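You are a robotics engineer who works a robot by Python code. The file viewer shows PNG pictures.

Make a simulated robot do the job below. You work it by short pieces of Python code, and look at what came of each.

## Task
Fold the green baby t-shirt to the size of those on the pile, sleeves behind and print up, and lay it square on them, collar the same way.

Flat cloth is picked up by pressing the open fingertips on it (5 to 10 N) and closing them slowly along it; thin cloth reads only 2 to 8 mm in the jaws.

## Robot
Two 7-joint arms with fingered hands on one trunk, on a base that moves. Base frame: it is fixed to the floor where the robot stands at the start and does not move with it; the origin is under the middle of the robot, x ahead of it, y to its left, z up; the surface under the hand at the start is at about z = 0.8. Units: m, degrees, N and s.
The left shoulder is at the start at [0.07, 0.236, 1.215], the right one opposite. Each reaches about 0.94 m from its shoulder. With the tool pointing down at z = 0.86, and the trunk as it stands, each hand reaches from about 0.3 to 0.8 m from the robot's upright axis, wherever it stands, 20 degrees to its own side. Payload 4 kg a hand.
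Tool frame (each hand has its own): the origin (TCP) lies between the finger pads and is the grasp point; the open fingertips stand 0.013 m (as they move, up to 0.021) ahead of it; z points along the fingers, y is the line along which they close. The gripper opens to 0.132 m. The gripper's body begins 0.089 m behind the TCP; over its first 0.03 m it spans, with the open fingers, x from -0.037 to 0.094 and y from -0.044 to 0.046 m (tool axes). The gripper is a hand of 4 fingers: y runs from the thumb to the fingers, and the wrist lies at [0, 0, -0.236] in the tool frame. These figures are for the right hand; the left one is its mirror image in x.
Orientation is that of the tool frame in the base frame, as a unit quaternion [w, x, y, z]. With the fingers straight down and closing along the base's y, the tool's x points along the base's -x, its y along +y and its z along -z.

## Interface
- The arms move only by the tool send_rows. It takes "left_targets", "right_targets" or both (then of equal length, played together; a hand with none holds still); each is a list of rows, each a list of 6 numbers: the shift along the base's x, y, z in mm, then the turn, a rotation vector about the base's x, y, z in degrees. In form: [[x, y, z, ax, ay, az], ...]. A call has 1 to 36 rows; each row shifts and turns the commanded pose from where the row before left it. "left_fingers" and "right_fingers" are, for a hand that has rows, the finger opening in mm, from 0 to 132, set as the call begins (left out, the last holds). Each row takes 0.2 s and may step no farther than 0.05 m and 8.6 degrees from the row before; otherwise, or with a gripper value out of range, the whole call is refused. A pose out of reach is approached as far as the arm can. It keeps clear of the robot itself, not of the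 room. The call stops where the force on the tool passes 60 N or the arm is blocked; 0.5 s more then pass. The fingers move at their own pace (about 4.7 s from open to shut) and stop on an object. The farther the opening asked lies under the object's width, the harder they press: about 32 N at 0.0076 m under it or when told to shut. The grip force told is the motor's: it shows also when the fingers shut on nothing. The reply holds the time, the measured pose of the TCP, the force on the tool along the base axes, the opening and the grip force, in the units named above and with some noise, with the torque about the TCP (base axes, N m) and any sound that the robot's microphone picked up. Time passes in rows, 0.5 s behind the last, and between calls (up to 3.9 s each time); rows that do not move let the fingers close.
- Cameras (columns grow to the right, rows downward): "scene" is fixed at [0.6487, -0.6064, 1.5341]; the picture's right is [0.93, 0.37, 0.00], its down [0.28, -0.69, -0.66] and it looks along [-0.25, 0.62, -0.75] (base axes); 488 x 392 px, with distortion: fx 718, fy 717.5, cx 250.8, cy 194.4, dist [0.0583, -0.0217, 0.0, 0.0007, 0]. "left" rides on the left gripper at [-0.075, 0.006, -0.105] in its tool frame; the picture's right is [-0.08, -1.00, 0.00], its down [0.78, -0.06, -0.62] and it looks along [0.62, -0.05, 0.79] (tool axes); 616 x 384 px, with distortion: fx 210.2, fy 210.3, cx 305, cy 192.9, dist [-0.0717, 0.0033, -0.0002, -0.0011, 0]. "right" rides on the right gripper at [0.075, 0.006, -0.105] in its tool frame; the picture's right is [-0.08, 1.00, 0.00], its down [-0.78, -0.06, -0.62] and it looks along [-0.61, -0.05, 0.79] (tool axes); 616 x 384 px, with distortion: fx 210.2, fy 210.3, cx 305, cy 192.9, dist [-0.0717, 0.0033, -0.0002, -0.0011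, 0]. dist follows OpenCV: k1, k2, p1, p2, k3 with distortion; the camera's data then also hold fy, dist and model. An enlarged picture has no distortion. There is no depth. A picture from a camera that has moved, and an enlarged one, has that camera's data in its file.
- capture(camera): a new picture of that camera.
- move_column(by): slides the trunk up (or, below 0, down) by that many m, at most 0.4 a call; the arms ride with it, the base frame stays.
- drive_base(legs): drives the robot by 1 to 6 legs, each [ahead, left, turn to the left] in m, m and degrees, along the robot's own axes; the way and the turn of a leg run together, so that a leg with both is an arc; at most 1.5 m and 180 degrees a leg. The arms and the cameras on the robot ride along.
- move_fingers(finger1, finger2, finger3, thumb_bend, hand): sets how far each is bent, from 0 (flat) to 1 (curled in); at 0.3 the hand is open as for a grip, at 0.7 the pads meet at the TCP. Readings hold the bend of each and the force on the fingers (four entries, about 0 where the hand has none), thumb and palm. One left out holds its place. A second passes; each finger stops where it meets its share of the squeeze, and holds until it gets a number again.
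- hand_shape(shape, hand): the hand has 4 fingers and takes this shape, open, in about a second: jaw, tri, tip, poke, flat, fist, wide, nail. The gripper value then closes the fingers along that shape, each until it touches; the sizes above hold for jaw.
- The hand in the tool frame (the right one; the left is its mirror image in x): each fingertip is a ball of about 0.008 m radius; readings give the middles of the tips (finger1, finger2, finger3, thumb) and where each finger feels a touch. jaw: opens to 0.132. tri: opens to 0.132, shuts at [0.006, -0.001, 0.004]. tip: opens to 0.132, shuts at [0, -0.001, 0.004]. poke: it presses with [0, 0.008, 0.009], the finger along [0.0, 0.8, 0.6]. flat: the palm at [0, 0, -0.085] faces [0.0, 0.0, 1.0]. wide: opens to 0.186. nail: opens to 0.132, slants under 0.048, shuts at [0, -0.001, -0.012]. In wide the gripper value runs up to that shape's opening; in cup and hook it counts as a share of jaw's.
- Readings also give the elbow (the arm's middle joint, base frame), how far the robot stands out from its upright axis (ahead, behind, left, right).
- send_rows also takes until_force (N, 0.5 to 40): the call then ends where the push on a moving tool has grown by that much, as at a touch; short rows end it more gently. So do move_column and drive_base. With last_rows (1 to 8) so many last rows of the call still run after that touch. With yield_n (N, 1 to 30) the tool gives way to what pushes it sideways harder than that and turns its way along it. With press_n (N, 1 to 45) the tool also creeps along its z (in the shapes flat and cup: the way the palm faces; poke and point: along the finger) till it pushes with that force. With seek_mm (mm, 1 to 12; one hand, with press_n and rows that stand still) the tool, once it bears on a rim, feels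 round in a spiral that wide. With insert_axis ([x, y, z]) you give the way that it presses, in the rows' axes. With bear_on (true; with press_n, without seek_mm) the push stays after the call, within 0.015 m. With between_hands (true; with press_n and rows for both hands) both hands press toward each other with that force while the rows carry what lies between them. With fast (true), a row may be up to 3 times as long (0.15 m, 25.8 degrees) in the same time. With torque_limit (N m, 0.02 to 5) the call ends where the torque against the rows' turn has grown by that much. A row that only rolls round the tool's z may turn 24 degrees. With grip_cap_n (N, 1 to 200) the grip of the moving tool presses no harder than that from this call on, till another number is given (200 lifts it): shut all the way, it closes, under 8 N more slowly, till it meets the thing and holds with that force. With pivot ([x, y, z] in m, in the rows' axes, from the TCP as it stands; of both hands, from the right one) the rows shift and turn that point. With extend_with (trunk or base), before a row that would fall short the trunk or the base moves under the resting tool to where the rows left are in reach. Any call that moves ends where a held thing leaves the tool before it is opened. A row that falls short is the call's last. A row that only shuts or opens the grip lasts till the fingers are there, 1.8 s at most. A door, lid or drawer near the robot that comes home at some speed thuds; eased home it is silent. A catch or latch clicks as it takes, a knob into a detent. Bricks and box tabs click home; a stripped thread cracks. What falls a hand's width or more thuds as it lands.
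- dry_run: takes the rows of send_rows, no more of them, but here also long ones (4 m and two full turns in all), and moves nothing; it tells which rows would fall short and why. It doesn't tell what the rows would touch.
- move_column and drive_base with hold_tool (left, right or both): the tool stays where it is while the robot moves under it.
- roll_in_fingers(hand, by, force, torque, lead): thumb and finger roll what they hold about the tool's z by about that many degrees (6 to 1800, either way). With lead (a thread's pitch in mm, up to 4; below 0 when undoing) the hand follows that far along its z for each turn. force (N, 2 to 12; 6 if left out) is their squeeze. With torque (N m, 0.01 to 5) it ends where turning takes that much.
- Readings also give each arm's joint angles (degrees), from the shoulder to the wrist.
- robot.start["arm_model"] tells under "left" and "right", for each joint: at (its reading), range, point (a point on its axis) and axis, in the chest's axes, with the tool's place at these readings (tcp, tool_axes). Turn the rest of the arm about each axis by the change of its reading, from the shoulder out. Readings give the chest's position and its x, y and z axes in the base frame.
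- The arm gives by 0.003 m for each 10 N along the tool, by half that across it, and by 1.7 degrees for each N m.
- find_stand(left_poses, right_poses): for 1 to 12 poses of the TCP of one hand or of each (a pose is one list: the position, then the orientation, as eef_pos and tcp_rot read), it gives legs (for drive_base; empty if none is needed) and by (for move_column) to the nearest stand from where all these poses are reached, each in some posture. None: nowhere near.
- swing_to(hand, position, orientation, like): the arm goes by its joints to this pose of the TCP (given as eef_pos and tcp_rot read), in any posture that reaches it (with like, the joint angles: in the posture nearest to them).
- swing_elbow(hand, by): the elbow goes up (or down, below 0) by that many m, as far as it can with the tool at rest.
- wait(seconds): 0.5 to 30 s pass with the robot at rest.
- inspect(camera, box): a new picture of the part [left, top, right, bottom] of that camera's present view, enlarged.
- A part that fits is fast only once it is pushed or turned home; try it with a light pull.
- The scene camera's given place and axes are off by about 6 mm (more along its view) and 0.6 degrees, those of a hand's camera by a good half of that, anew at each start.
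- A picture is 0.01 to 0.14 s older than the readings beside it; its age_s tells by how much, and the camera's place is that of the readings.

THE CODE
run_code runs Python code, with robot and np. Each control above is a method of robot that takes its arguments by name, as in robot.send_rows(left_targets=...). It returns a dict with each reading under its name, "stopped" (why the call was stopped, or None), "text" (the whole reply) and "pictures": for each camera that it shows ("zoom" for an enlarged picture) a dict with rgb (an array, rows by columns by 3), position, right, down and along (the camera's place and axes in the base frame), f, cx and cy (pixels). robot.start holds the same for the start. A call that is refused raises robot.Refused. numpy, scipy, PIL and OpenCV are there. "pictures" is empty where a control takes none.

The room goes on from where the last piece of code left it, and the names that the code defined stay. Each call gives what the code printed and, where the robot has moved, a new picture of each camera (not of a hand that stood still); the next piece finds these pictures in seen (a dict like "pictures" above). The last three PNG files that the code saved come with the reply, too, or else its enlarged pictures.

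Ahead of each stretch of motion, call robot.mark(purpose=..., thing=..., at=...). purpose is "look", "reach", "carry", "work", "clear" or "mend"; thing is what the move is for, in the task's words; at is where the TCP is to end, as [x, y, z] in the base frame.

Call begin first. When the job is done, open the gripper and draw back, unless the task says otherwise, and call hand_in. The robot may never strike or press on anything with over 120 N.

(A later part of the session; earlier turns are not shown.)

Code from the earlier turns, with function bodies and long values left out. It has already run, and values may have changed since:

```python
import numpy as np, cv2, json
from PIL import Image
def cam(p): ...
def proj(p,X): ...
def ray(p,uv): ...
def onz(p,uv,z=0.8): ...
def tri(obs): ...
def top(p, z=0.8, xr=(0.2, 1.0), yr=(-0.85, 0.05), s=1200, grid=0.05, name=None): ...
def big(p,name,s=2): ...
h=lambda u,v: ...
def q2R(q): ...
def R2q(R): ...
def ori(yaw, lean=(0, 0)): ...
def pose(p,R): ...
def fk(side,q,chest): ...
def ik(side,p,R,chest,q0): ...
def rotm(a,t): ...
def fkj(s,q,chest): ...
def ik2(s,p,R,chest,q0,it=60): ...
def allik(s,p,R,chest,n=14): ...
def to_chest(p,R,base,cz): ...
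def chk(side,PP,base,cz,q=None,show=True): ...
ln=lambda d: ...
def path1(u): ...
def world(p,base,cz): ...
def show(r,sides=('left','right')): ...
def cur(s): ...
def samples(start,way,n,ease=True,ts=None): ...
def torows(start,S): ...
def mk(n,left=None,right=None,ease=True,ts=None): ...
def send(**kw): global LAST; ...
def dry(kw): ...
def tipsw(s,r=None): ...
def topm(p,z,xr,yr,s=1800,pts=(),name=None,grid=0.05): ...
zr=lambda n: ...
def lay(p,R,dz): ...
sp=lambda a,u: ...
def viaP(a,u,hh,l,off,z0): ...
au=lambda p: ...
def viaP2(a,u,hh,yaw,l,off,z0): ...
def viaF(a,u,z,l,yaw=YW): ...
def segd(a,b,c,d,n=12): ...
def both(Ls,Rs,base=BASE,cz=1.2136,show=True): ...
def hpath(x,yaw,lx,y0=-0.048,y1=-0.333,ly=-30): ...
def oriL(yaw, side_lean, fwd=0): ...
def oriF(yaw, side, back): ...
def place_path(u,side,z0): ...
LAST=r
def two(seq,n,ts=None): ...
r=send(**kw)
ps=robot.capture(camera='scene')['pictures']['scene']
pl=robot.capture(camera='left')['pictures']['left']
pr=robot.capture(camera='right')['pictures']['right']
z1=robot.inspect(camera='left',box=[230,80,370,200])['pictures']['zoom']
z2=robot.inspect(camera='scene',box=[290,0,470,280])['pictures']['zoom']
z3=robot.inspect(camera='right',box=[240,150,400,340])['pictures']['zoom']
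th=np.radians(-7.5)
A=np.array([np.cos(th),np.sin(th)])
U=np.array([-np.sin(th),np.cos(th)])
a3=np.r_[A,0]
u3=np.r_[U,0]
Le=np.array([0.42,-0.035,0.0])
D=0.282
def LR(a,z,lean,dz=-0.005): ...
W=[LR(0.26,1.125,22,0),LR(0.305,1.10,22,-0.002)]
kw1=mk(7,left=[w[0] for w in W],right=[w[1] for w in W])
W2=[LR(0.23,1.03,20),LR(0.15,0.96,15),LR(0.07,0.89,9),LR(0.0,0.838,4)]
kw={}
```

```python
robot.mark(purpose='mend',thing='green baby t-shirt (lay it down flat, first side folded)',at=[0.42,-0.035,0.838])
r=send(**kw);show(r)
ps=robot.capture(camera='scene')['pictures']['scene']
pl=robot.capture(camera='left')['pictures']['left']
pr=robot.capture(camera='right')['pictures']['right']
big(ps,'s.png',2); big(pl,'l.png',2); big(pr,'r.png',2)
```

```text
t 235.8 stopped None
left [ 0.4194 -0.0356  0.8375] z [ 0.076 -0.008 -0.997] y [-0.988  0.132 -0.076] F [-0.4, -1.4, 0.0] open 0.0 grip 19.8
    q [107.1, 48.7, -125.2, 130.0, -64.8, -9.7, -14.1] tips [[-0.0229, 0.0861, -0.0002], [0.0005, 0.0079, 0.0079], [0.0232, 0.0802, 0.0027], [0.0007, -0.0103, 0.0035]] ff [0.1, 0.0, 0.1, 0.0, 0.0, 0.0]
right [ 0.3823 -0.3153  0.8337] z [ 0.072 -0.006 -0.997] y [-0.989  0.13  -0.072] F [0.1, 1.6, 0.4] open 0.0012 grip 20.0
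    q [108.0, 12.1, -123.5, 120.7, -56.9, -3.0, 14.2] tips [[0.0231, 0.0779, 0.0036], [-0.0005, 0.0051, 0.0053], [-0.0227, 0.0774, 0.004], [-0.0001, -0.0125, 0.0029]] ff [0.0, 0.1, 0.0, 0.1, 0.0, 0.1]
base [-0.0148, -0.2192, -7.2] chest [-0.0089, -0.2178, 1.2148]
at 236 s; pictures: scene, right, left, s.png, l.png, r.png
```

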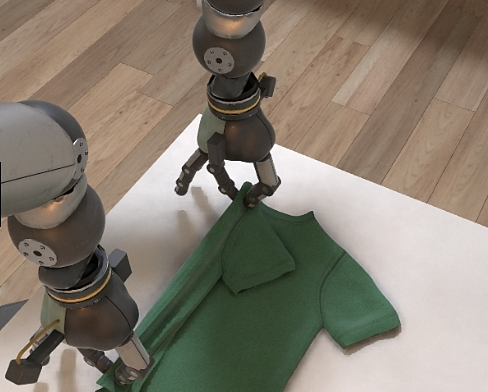

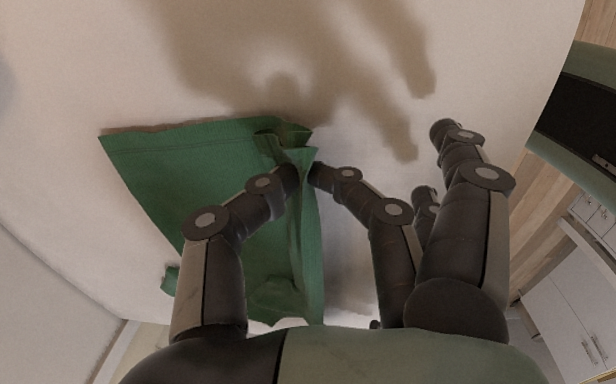

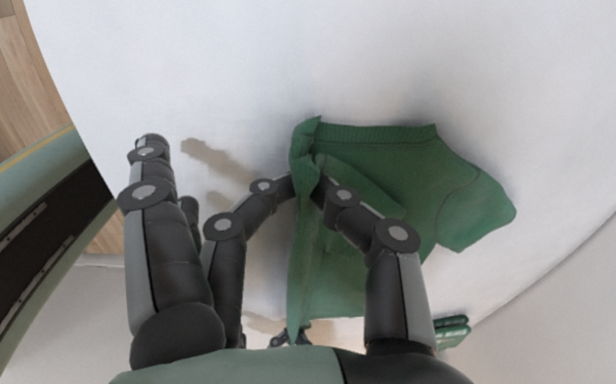

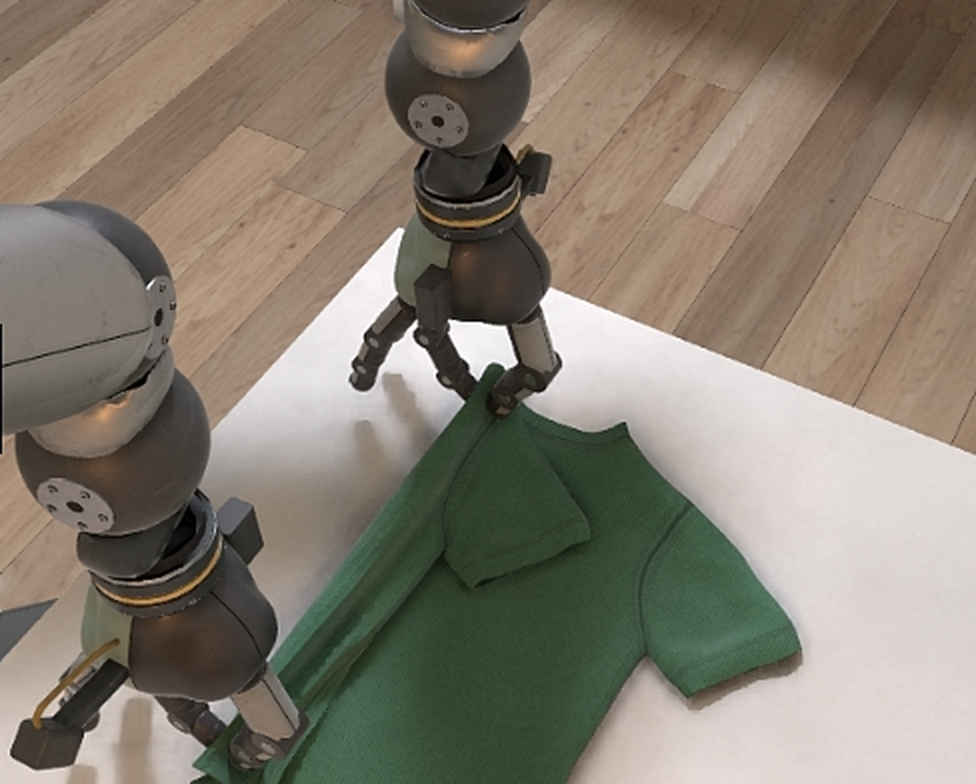

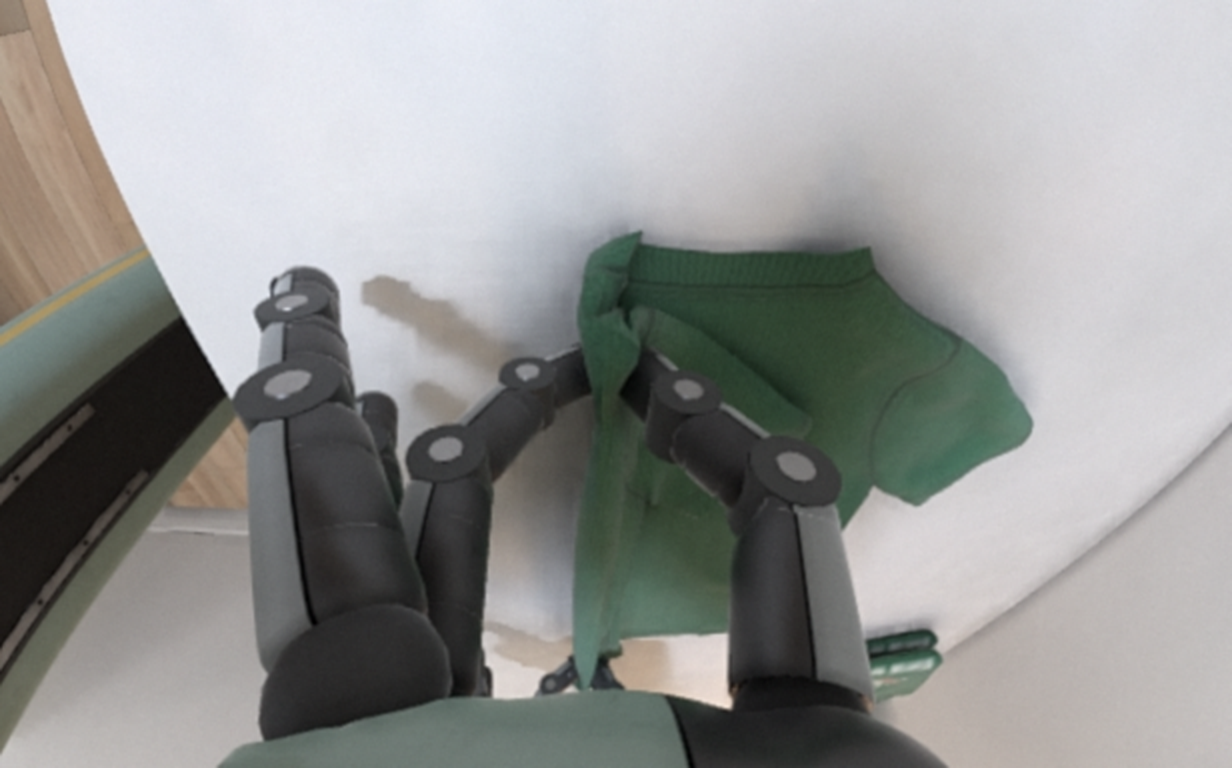

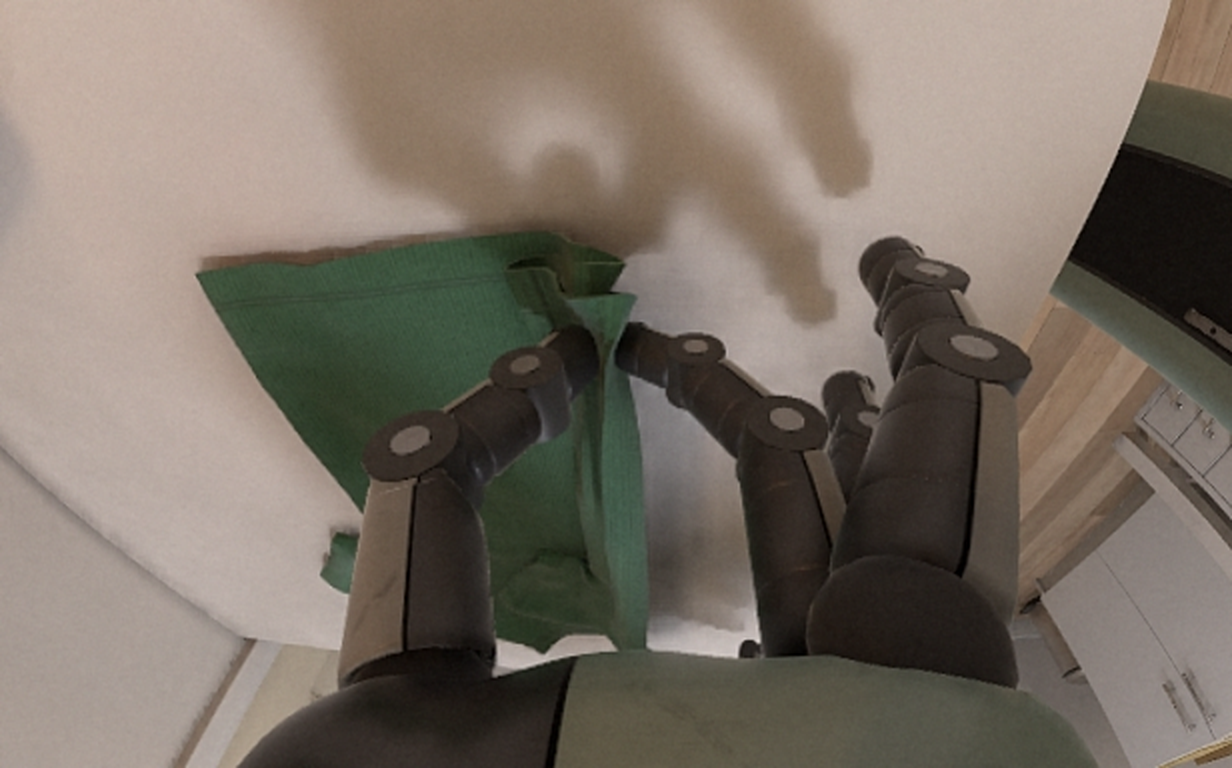

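```python
for nm,a,b in [('far tip',(626,422),(871,248)),('sh seam',(690,504),(962,342)),('cuff top',(800,650),(1030,432)),('cuff low',(690,696),(920,504)),('armpit',(647,655),(874,487))]:
    print(nm,tri([(ps,[h(*a)]),(pl,[h(*b)])]),onz(ps,[h(*a)],0.803)[0].round(3),onz(pl,[h(*b)],0.803)[0].round(3))
print('hem far',onz(pr,[h(196,273)],0.80)[0].round(3))
print('cuff1',onz(ps,[h(591,538),h(472,586),h(443,550)],0.808).round(3))
topm(ps,0.803,(0.33,0.75),(-0.40,0.06),s=2000,name='a.png')
topm(pl,0.803,(0.33,0.75),(-0.40,0.06),s=2000,name='b.png')
topm(pr,0.80,(0.33,0.75),(-0.40,0.06),s=2000,name='c.png')
```

```text
far tip (array([ 0.5018, -0.0125,  0.8207]), [0.0043, 0.0043]) [ 0.495 -0.002  0.803] [ 0.519 -0.018  0.803]
sh seam (array([ 0.5592, -0.0564,  0.8154]), [0.0047, 0.0047]) [ 0.554 -0.051  0.803] [ 0.579 -0.064  0.803]
cuff top (array([ 0.6474, -0.1283,  0.8071]), [0.0041, 0.0041]) [ 0.645 -0.129  0.803] [ 0.66  -0.133  0.803]
cuff low (array([ 0.599 , -0.1816,  0.8085]), [0.0058, 0.0058]) [ 0.594 -0.182  0.803] [ 0.614 -0.19   0.803]
armpit (array([ 0.5665, -0.164 ,  0.8039]), [0.0041, 0.0041]) [ 0.563 -0.166  0.803] [ 0.572 -0.165  0.803]
hem far [ 0.544 -0.365  0.8  ]
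cuff1 [[ 0.506 -0.103  0.808]
 [ 0.451 -0.163  0.808]
 [ 0.425 -0.145  0.808]]
at 236 s; pictures: a.png, b.png, c.png
```

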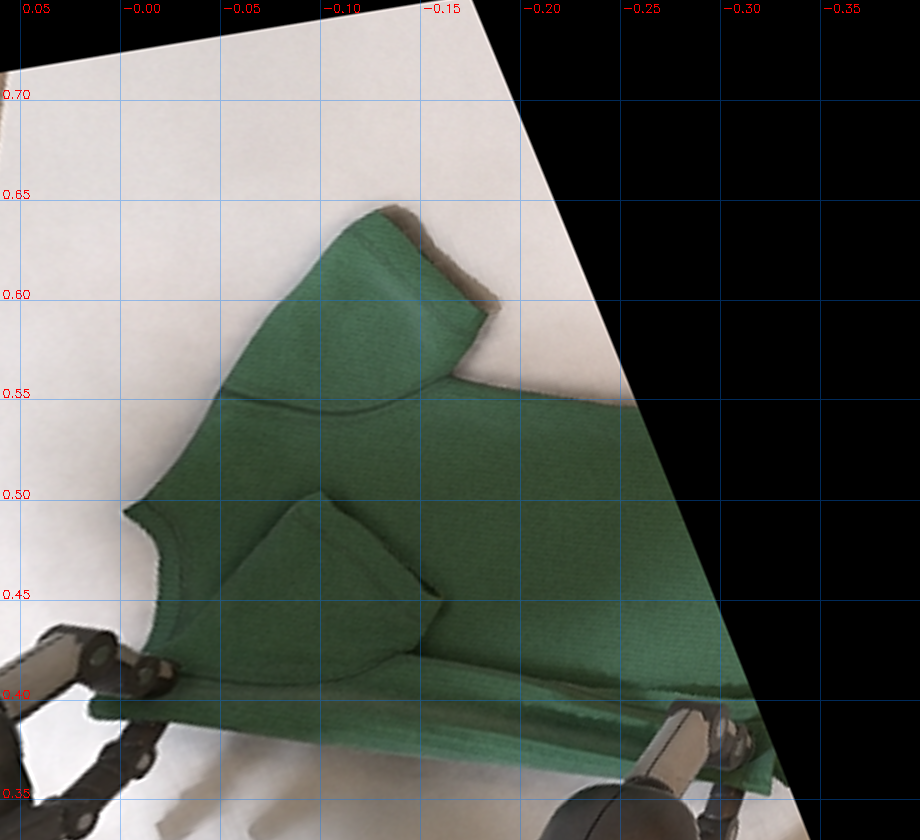

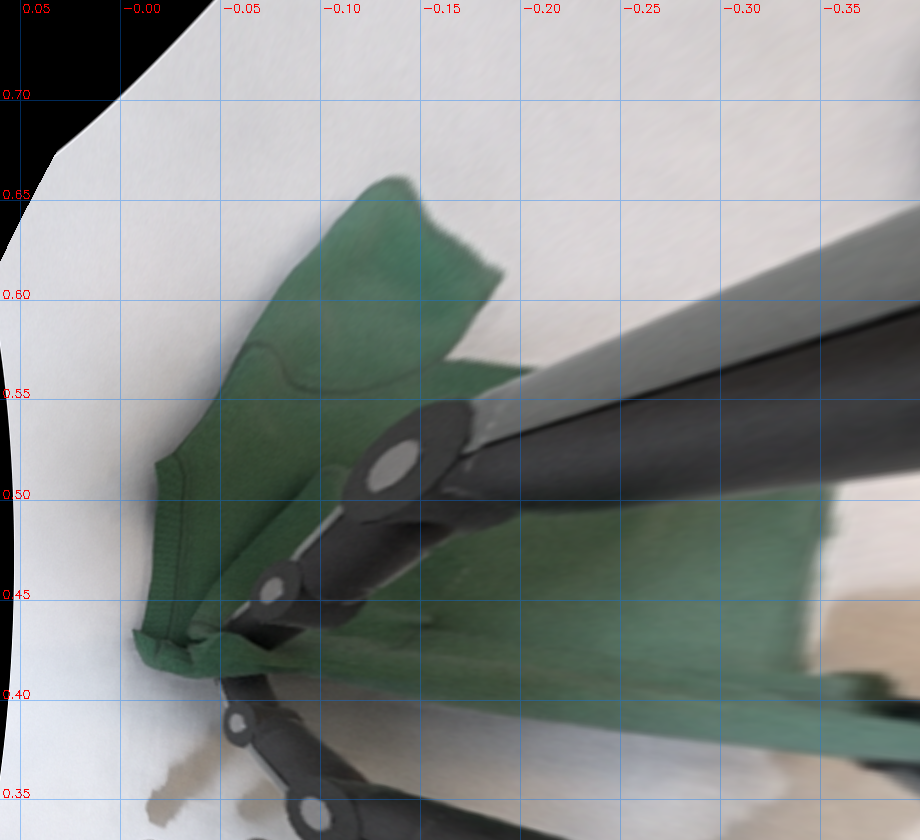

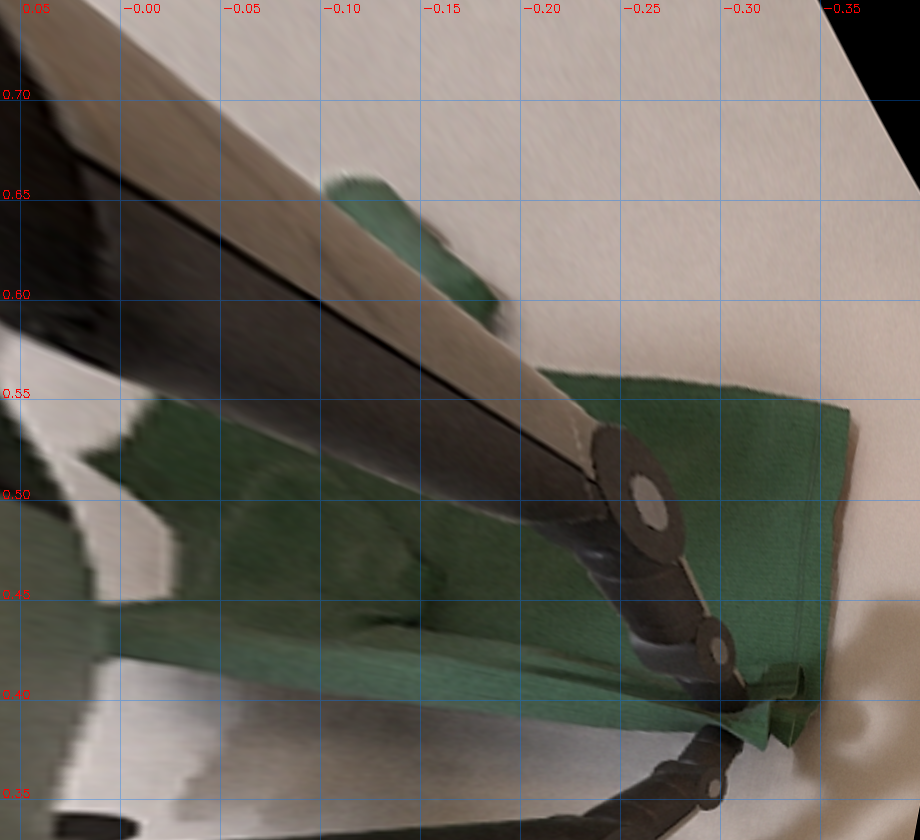

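```python
pL,RL=cur('left');pR,RR=cur('right')
robot.mark(purpose='work',thing='green baby t-shirt (lay the folded edge down)',at=list(pL-a3*0.028+[0,0,-0.017]))
r=send(**mk(4,left=[(pL-a3*0.028+[0,0,-0.017],oriF(82.5,0,3))],right=[(pR-a3*0.025+[0,0,-0.017],oriF(82.5,0,3))]))
robot.mark(purpose='clear',thing='green baby t-shirt (let go of the folded edge)',at=list(pL-a3*0.05+[0,0,-0.012]))
pL,RL=cur('left');pR,RR=cur('right')
r=send(**mk(7,left=[(pL-a3*0.022,RL)],right=[(pR-a3*0.022,RR)],ease=False),left_fingers=40,right_fingers=40);show(r)
ps=robot.capture(camera='scene')['pictures']['scene']
pl=robot.capture(camera='left')['pictures']['left']
pr=robot.capture(camera='right')['pictures']['right']
big(ps,'s.png',2); big(pl,'l.png',2); big(pr,'r.png',2)
```

```text
t 239.0 stopped None
left [ 0.3702 -0.0293  0.8212] z [ 0.052 -0.01  -0.999] y [-0.99   0.128 -0.053] F [-0.1, 0.1, 0.1] open 0.0415 grip 0.1
    q [102.5, 51.6, -123.7, 136.6, -66.9, -14.5, -10.2] tips [[-0.0234, 0.1029, -0.0116], [0.0005, 0.0276, 0.0051], [0.0229, 0.1039, -0.0125], [-0.0006, -0.03, 0.003]] ff [0.1, 0.0, 0.1, 0.1, 0.0, 0.1]
right [ 0.3358 -0.3086  0.8161] z [ 0.051 -0.006 -0.999] y [-0.99   0.128 -0.051] F [-0.1, -0.2, 0.4] open 0.0408 grip 0.1
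    q [106.1, 9.8, -123.9, 126.0, -56.6, -6.9, 20.6] tips [[0.0229, 0.1032, -0.0119], [-0.0002, 0.0285, 0.0051], [-0.0221, 0.1034, -0.0121], [0.0006, -0.0301, 0.0038]] ff [0.0, 0.1, 0.0, 0.0, 0.0, 0.0]
base [-0.0148, -0.2192, -7.2] chest [-0.0093, -0.2174, 1.2122]
at 239 s; pictures: scene, right, left, s.png, l.png, r.png
```

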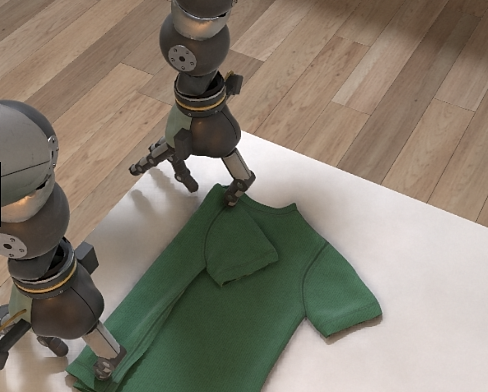

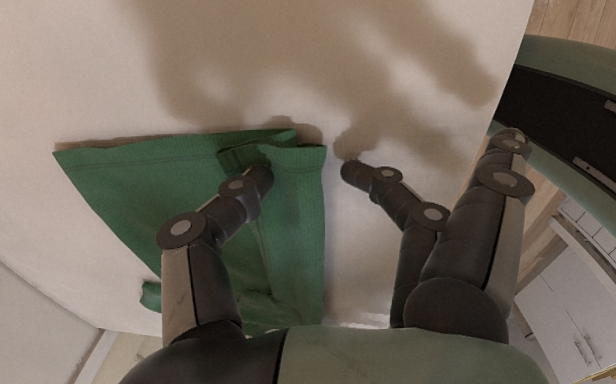

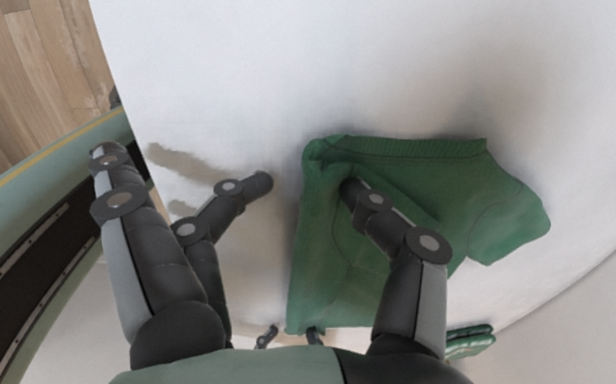

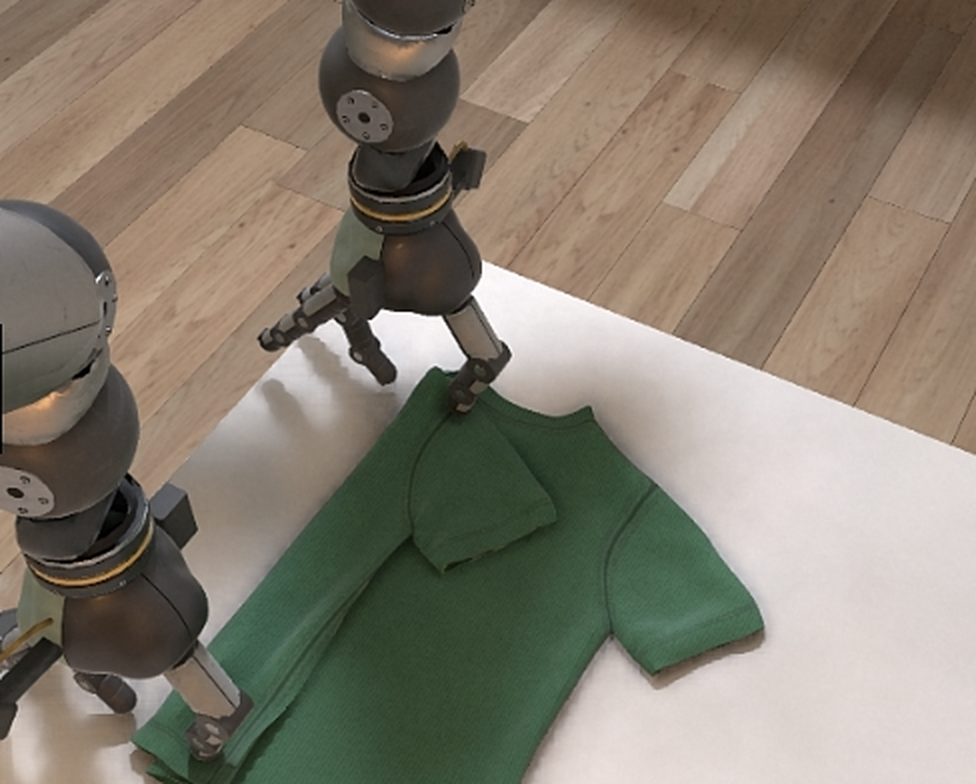

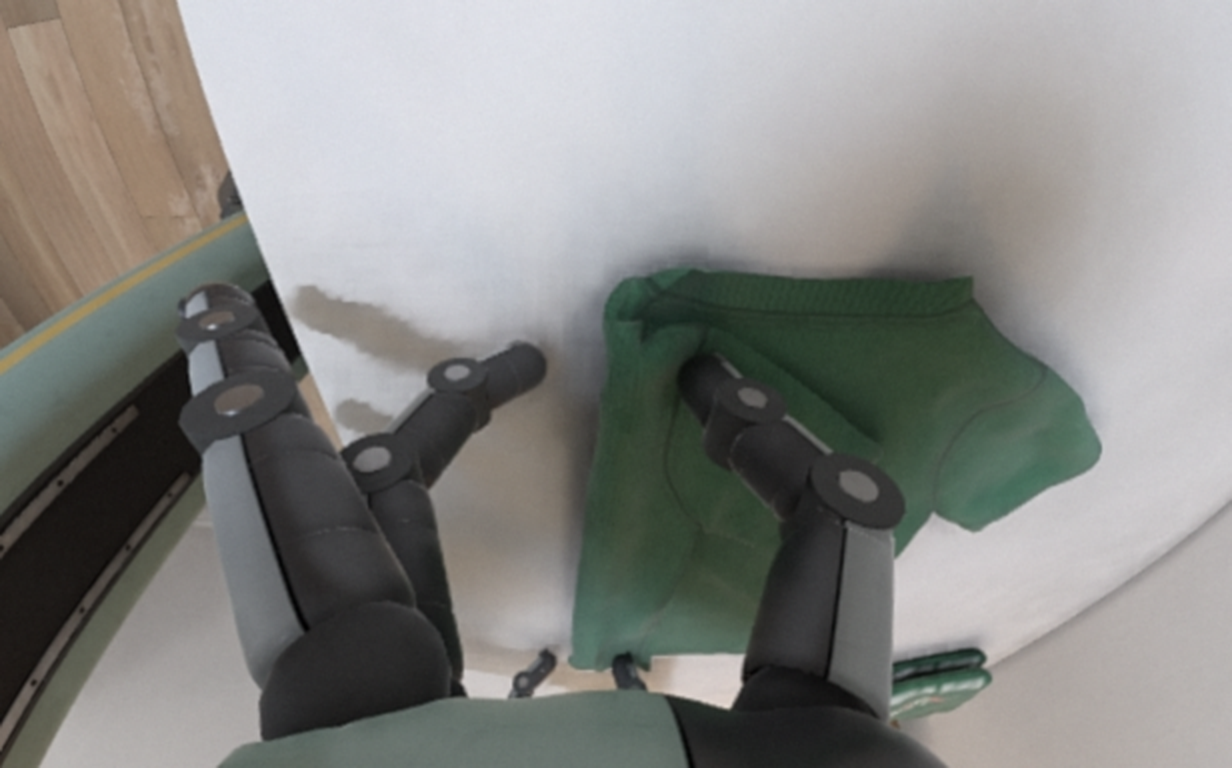

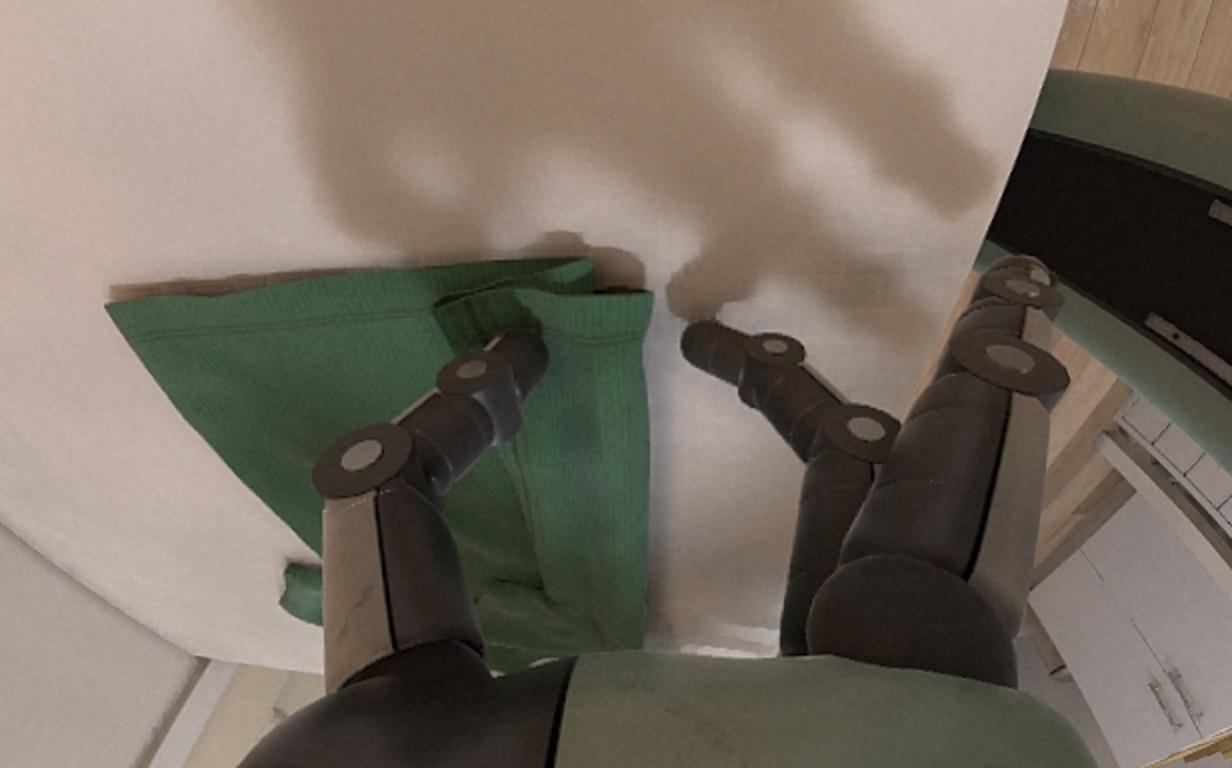

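```python
for nm,a,b in [('far tip',(590,406),(972,277)),('sh seam',(655,484),(1048,370)),('cuff top',(764,628),(1100,455)),('cuff low',(653,675),(976,531)),('armpit',(611,632),(936,514)),('near tip',(462,372),(690,268))]:
    print(nm,tri([(ps,[h(*a)]),(pl,[h(*b)])]),onz(ps,[h(*a)],0.805)[0].round(3),onz(pl,[h(*b)],0.805)[0].round(3))
print('hem far',onz(pr,[h(106,305)],0.80)[0].round(3),'hem near',onz(pr,[h(653,293)],0.805)[0].round(3))
print('cuff1',onz(ps,[h(556,520),h(442,571),h(411,535)],0.808).round(3))
topm(ps,0.805,(0.30,0.68),(-0.40,0.06),s=2000,name='a.png')
topm(pl,0.805,(0.30,0.68),(-0.40,0.06),s=2000,name='b.png')
topm(pr,0.80,(0.30,0.68),(-0.40,0.06),s=2000,name='c.png')
```

```text
far tip (array([ 0.4747, -0.008 ,  0.8205]), [0.0039, 0.0039]) [0.469 0.001 0.805] [ 0.495 -0.014  0.805]
sh seam (array([ 0.5333, -0.0501,  0.8157]), [0.0039, 0.0039]) [ 0.529 -0.046  0.805] [ 0.555 -0.058  0.805]
cuff top (array([ 0.6243, -0.1208,  0.8066]), [0.0045, 0.0045]) [ 0.622 -0.124  0.805] [ 0.635 -0.123  0.805]
cuff low (array([ 0.5748, -0.1768,  0.8089]), [0.0052, 0.0052]) [ 0.571 -0.178  0.805] [ 0.588 -0.184  0.805]
armpit (array([ 0.5423, -0.1577,  0.8057]), [0.0044, 0.0044]) [ 0.539 -0.16   0.805] [ 0.548 -0.158  0.805]
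near tip (array([ 0.3877, -0.0057,  0.8136]), [0.0085, 0.0085]) [ 0.377 -0.002  0.805] [ 0.397 -0.006  0.805]
hem far [ 0.522 -0.361  0.8  ] hem near [ 0.32  -0.326  0.805]
cuff1 [[ 0.481 -0.098  0.808]
 [ 0.43  -0.16   0.808]
 [ 0.402 -0.142  0.808]]
at 239 s; pictures: a.png, b.png, c.png
```

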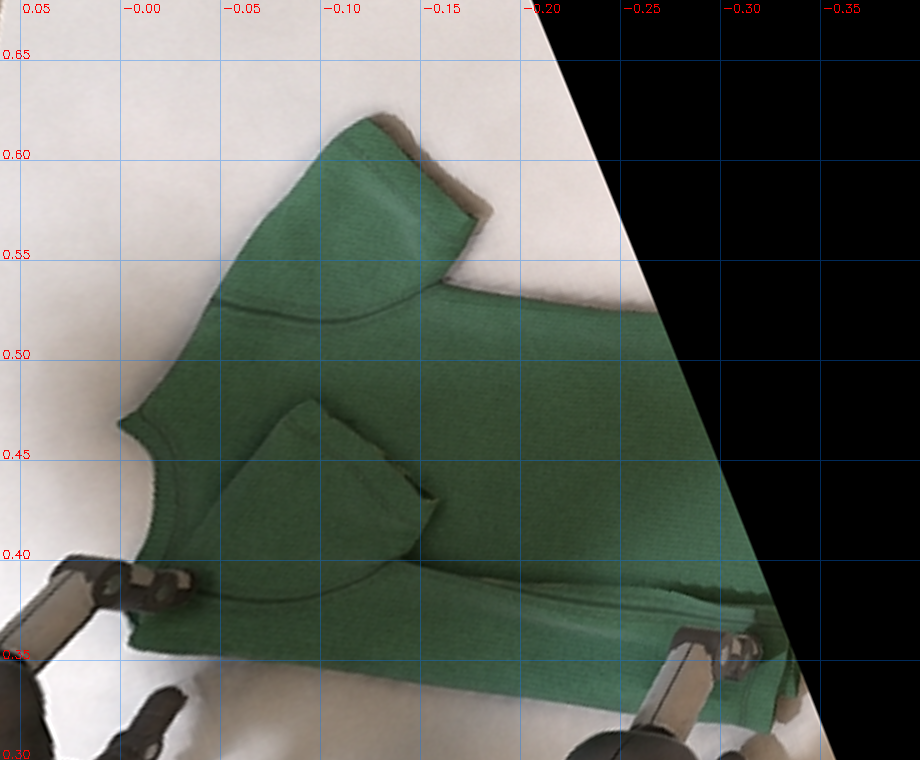

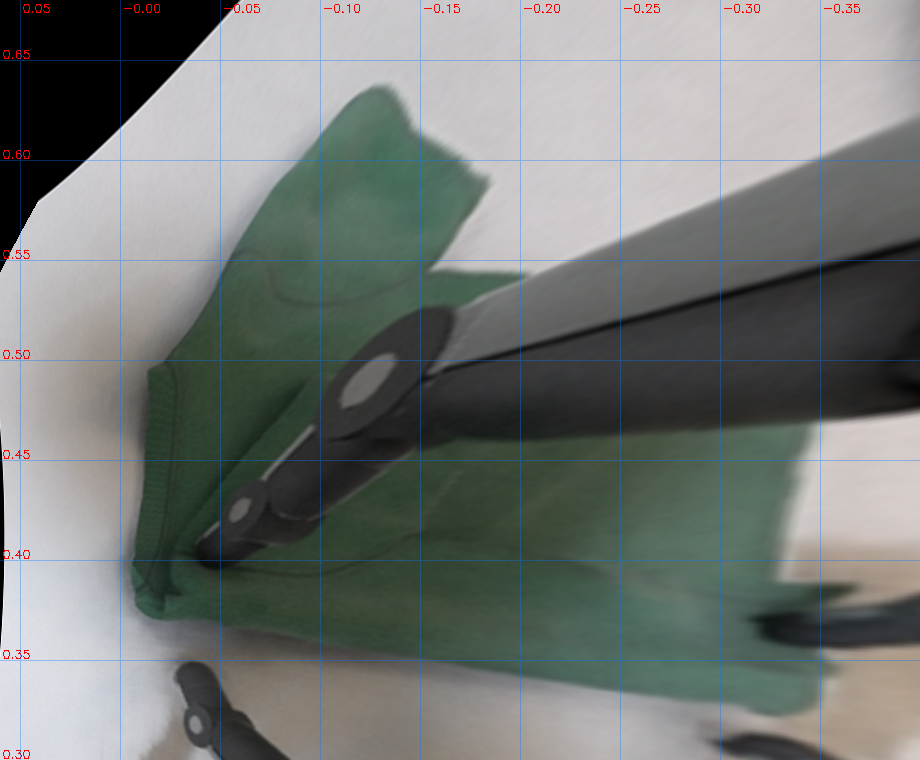

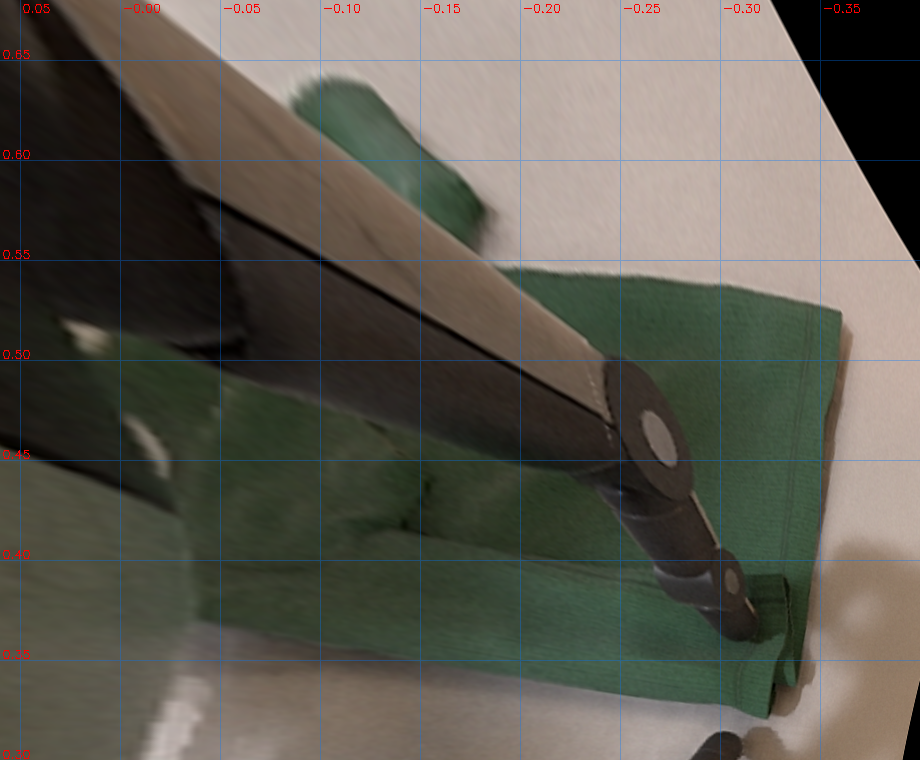

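```python
th=np.radians(-7.2);A=np.array([np.cos(th),np.sin(th)]);U=np.array([-np.sin(th),np.cos(th)]);a3=np.r_[A,0];u3=np.r_[U,0]
C1=np.array([0.433,-0.004])
def S(a,u,z): return np.r_[C1+A*a+U*u,z]
def au(p): d=np.array(p)[...,:2]-C1;return np.stack([d@A,d@U],-1).round(3)
print(au([[0.627,-0.122],[0.544,-0.159],[0.522,-0.361],[0.32,-0.326],[0.577,-0.178]]))
pL,RL=cur('left');pR,RR=cur('right')
Rq=oriF(82.8,0,-2)
Lw=[(pL+[0.002,0,0.03],RL),(S(0.05,-0.055,0.885),oriF(82.8,0,1)),(S(0.172,-0.092,0.85),Rq)]
Rw=[(pR+[0.002,0,0.03],RR),(S(0.03,-0.318,0.875),oriF(82.8,0,1)),(S(0.115,-0.32,0.845),Rq)]
both(Lw,Rw,base=LAST['robot x, y, heading'])
kw=mk(13,left=Lw,right=Rw,ts=[0,0.22,0.58,1]);dry(kw)
robot.mark(purpose='reach',thing='green baby t-shirt (far sleeve and far hem corner)',at=list(S(0.1775,-0.094,0.816)))
r=send(**kw,left_fingers=39,right_fingers=35);show(r)
ps=robot.capture(camera='scene')['pictures']['scene']
pl=robot.capture(camera='left')['pictures']['left']
pr=robot.capture(camera='right')['pictures']['right']
big(ps,'s.png',2)
topm(pl,0.805,(0.34,0.68),(-0.30,0.06),s=2400,name='b.png',pts=[S(0.15,-0.094,0),S(0.205,-0.094,0)])
topm(pr,0.80,(0.30,0.62),(-0.42,-0.1),s=2400,name='c.png',pts=[S(0.092,-0.32,0),S(0.143,-0.32,0)])
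```

```text
[[ 0.207 -0.093]
 [ 0.13  -0.14 ]
 [ 0.133 -0.343]
 [-0.072 -0.334]
 [ 0.165 -0.155]]
  L [ 111.   51. -128.  138.  -66.   -9.   -9.] 0.0 6  R [ 108.   11. -120.  127.  -59.   -3.   21.] 0.0 17 dist [0.283 0.282 0.282]
  L [ 115.   40. -126.  118.  -64.    7.  -17.] 0.0 20  R [ 111.   14. -121.  113.  -59.    9.    6.] 0.0 25 dist [0.263 0.263 0.264]
  L [ 105.   22. -127.   83.  -62.   19.  -30.] 0.0 20  R [ 106.    9. -126.   90.  -57.   18.   -9.] 0.0 21 dist [0.219 0.219 0.235]
every row is in reach
left fingertips at the last pose, as now bent (base frame): [[0.493, -0.081, 0.866], [0.564, -0.113, 0.846], [0.488, -0.127, 0.866], [0.622, -0.12, 0.846]]
right fingertips at the last pose, as now bent (base frame): [[0.403, -0.346, 0.861], [0.479, -0.333, 0.841], [0.408, -0.3, 0.861], [0.537, -0.34, 0.84]]
t 242.2 stopped None
left [ 0.5918 -0.1167  0.8497] z [-0.041  0.004 -0.999] y [-0.991  0.126  0.041] F [-0.2, 0.2, 0.4] open 0.0396 grip 0.1
    q [101.6, 24.1, -119.5, 82.3, -67.9, 15.4, -32.3] tips [[-0.0227, 0.0983, -0.0087], [0.0005, 0.0271, 0.0046], [0.023, 0.1023, -0.0129], [0.0, -0.0283, 0.0021]] ff [0.0, 0.0, 0.0, 0.0, 0.0, 0.0]
right [ 0.5072 -0.3366  0.8455] z [-0.042  0.006 -0.999] y [-0.991  0.128  0.043] F [-0.2, -0.1, 0.3] open 0.0348 grip 0.0
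    q [107.9, 9.5, -127.2, 91.7, -55.7, 18.8, -8.2] tips [[0.0228, 0.1, -0.0099], [-0.0004, 0.0247, 0.0062], [-0.0226, 0.1006, -0.0099], [0.0004, -0.0276, 0.0026]] ff [0.1, 0.1, 0.0, 0.0, 0.0, 0.0]
base [-0.0148, -0.2192, -7.2] chest [-0.0082, -0.2182, 1.214]
at 242 s; pictures: scene, right, left, s.png, b.png, c.png
```

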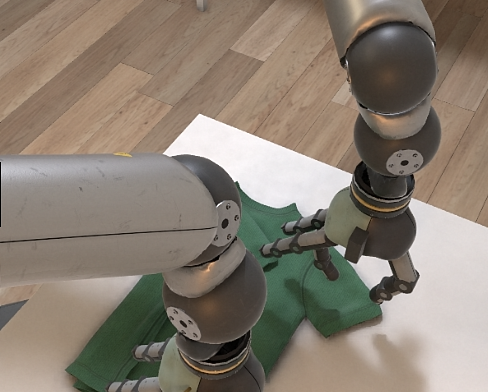

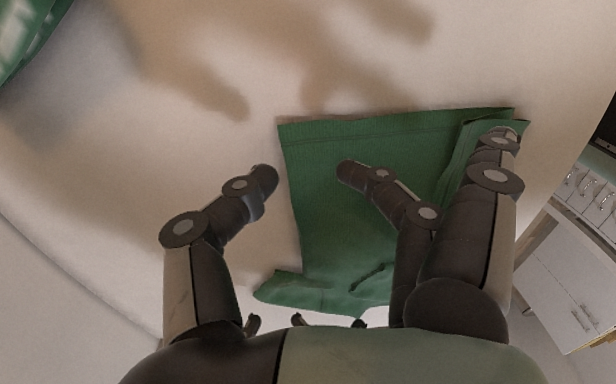

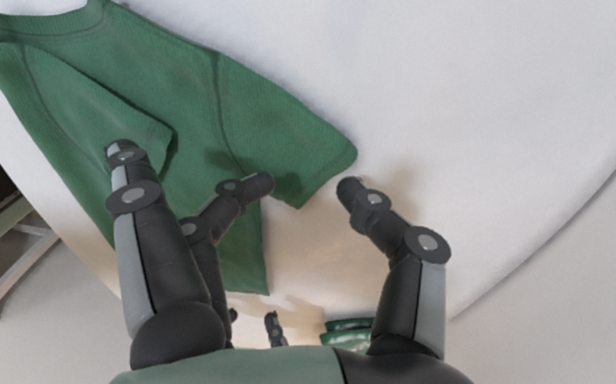

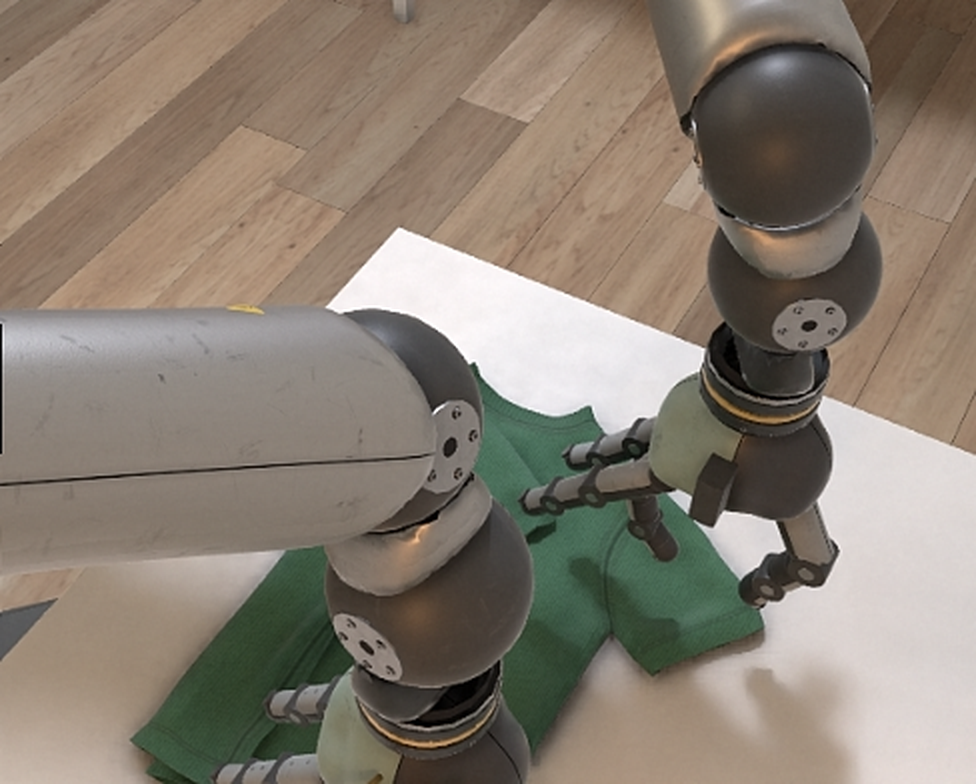

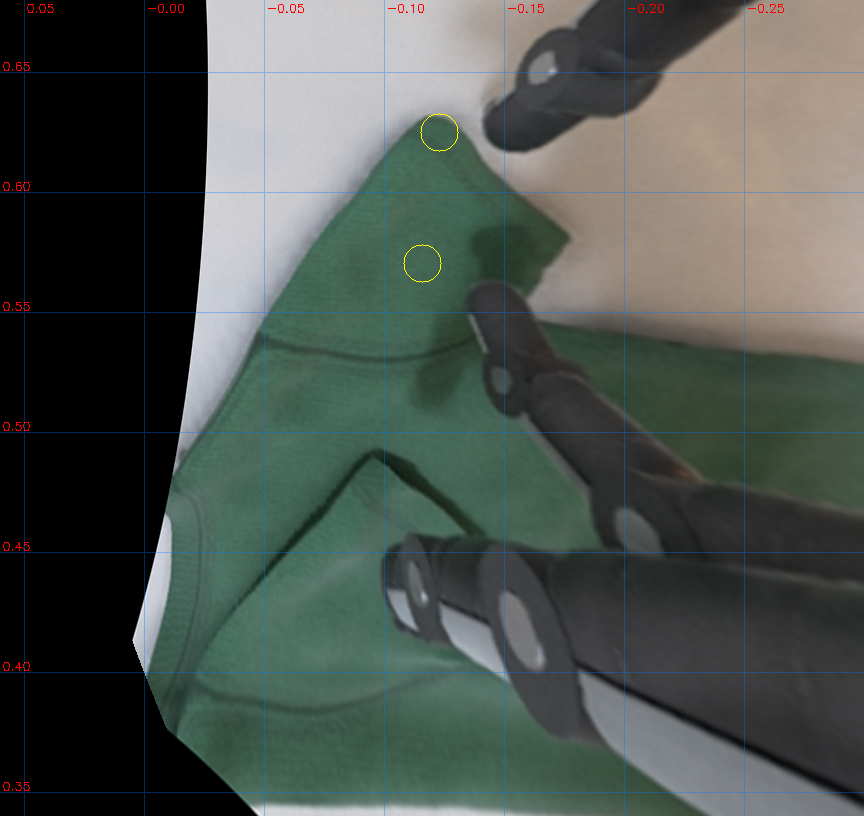

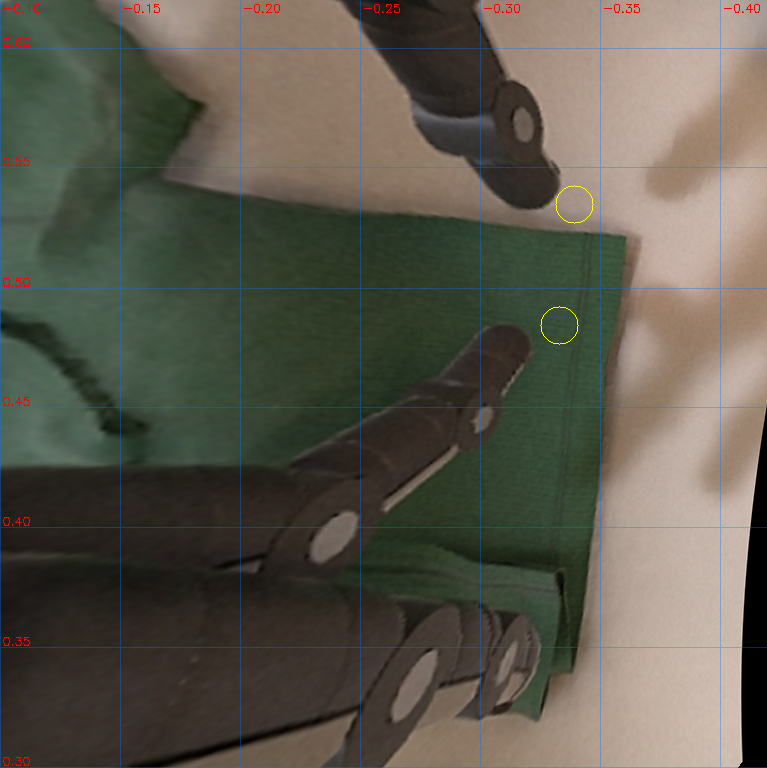

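```python
Rq=oriF(82.8,0,-1)
r=send(**mk(4,left=[(S(0.1765,-0.093,0.822),Rq)],right=[(S(0.1155,-0.319,0.817),Rq)]))
r=send(left_targets=zr(6),right_targets=zr(6),press_n=7,insert_axis=[0,0,-1]);show(r)
print(tipsw('left').round(3),tipsw('right').round(3))
robot.mark(purpose='work',thing='green baby t-shirt (pinch far sleeve and hem corner)',at=list(S(0.158,-0.093,0.815)))
rl=[list(np.r_[-a3*19/6,0,0,0])]*6+zr(3);rr=[list(np.r_[-a3*17/6,0,0,0])]*6+zr(3)
r=send(left_targets=rl,right_targets=rr,left_fingers=0,right_fingers=0,press_n=7,insert_axis=[0,0,-1],grip_cap_n=20);show(r)
z1=robot.inspect(camera='right',box=[220,100,400,240])['pictures']['zoom']
z2=robot.inspect(camera='left',box=[210,100,400,240])['pictures']['zoom']
Image.fromarray(z1['rgb']).save('a.png');Image.fromarray(z2['rgb']).save('b.png')
```

```text
t 245.6 stopped None
left [ 0.597  -0.1175  0.8149] z [-0.008  0.001 -1.   ] y [-0.992  0.126  0.008] F [-0.2, 0.5, 7.2] open 0.0389 grip 0.0
    q [97.9, 23.5, -120.3, 80.6, -64.5, 11.7, -32.6] tips [[-0.0224, 0.1034, -0.0132], [0.0005, 0.0271, 0.0046], [0.023, 0.1023, -0.0129], [0.0, -0.0283, 0.0021]] ff [0.1, 0.1, 0.1, 0.0, 0.1, 0.0]
right [ 0.5072 -0.3349  0.8092] z [-0.019 -0.003 -1.   ] y [-0.992  0.127  0.018] F [-0.6, -0.7, 6.6] open 0.0365 grip 0.1
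    q [103.8, 8.2, -128.5, 90.0, -53.9, 14.4, -8.2] tips [[0.0228, 0.1, -0.0099], [0.0006, 0.0253, 0.0052], [-0.0226, 0.1006, -0.0099], [0.0004, -0.0276, 0.0026]] ff [0.1, 0.0, 0.0, 0.0, 0.8, 0.0]
base [-0.0149, -0.2192, -7.2] chest [-0.0095, -0.2185, 1.214]
[[ 0.497 -0.082  0.829]
 [ 0.57  -0.115  0.811]
 [ 0.493 -0.127  0.829]
 [ 0.625 -0.121  0.813]] [[ 0.405 -0.345  0.821]
 [ 0.482 -0.332  0.804]
 [ 0.41  -0.3    0.821]
 [ 0.534 -0.339  0.806]]
t 247.9 stopped None
left [ 0.5788 -0.1152  0.8157] z [-0.01   0.002 -1.   ] y [-0.992  0.126  0.01 ] F [0.2, 0.2, 7.4] open 0.0 grip 20.5
    q [98.1, 25.7, -119.6, 85.5, -64.8, 9.7, -30.2] tips [[-0.0231, 0.1001, -0.0093], [-0.0005, 0.0069, 0.0055], [0.0223, 0.1013, -0.0103], [0.0003, -0.0109, 0.0044]] ff [0.1, 0.0, 0.0, 0.1, 0.0, 0.0]
right [ 0.4912 -0.3327  0.8102] z [-0.014 -0.002 -1.   ] y [-0.992  0.128  0.014] F [-0.1, 0.1, 7.5] open 0.0 grip 20.2
    q [104.1, 9.4, -127.7, 94.0, -54.2, 12.2, -6.0] tips [[0.0224, 0.0951, -0.0056], [0.0002, 0.0073, 0.0053], [-0.0226, 0.0939, -0.0046], [-0.0003, -0.0088, 0.0043]] ff [0.0, 0.1, 0.1, 0.0, 2.4, 0.0]
base [-0.0149, -0.2192, -7.2] chest [-0.0096, -0.2184, 1.214]
at 248 s; pictures: scene, right, left, a.png, b.png
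```

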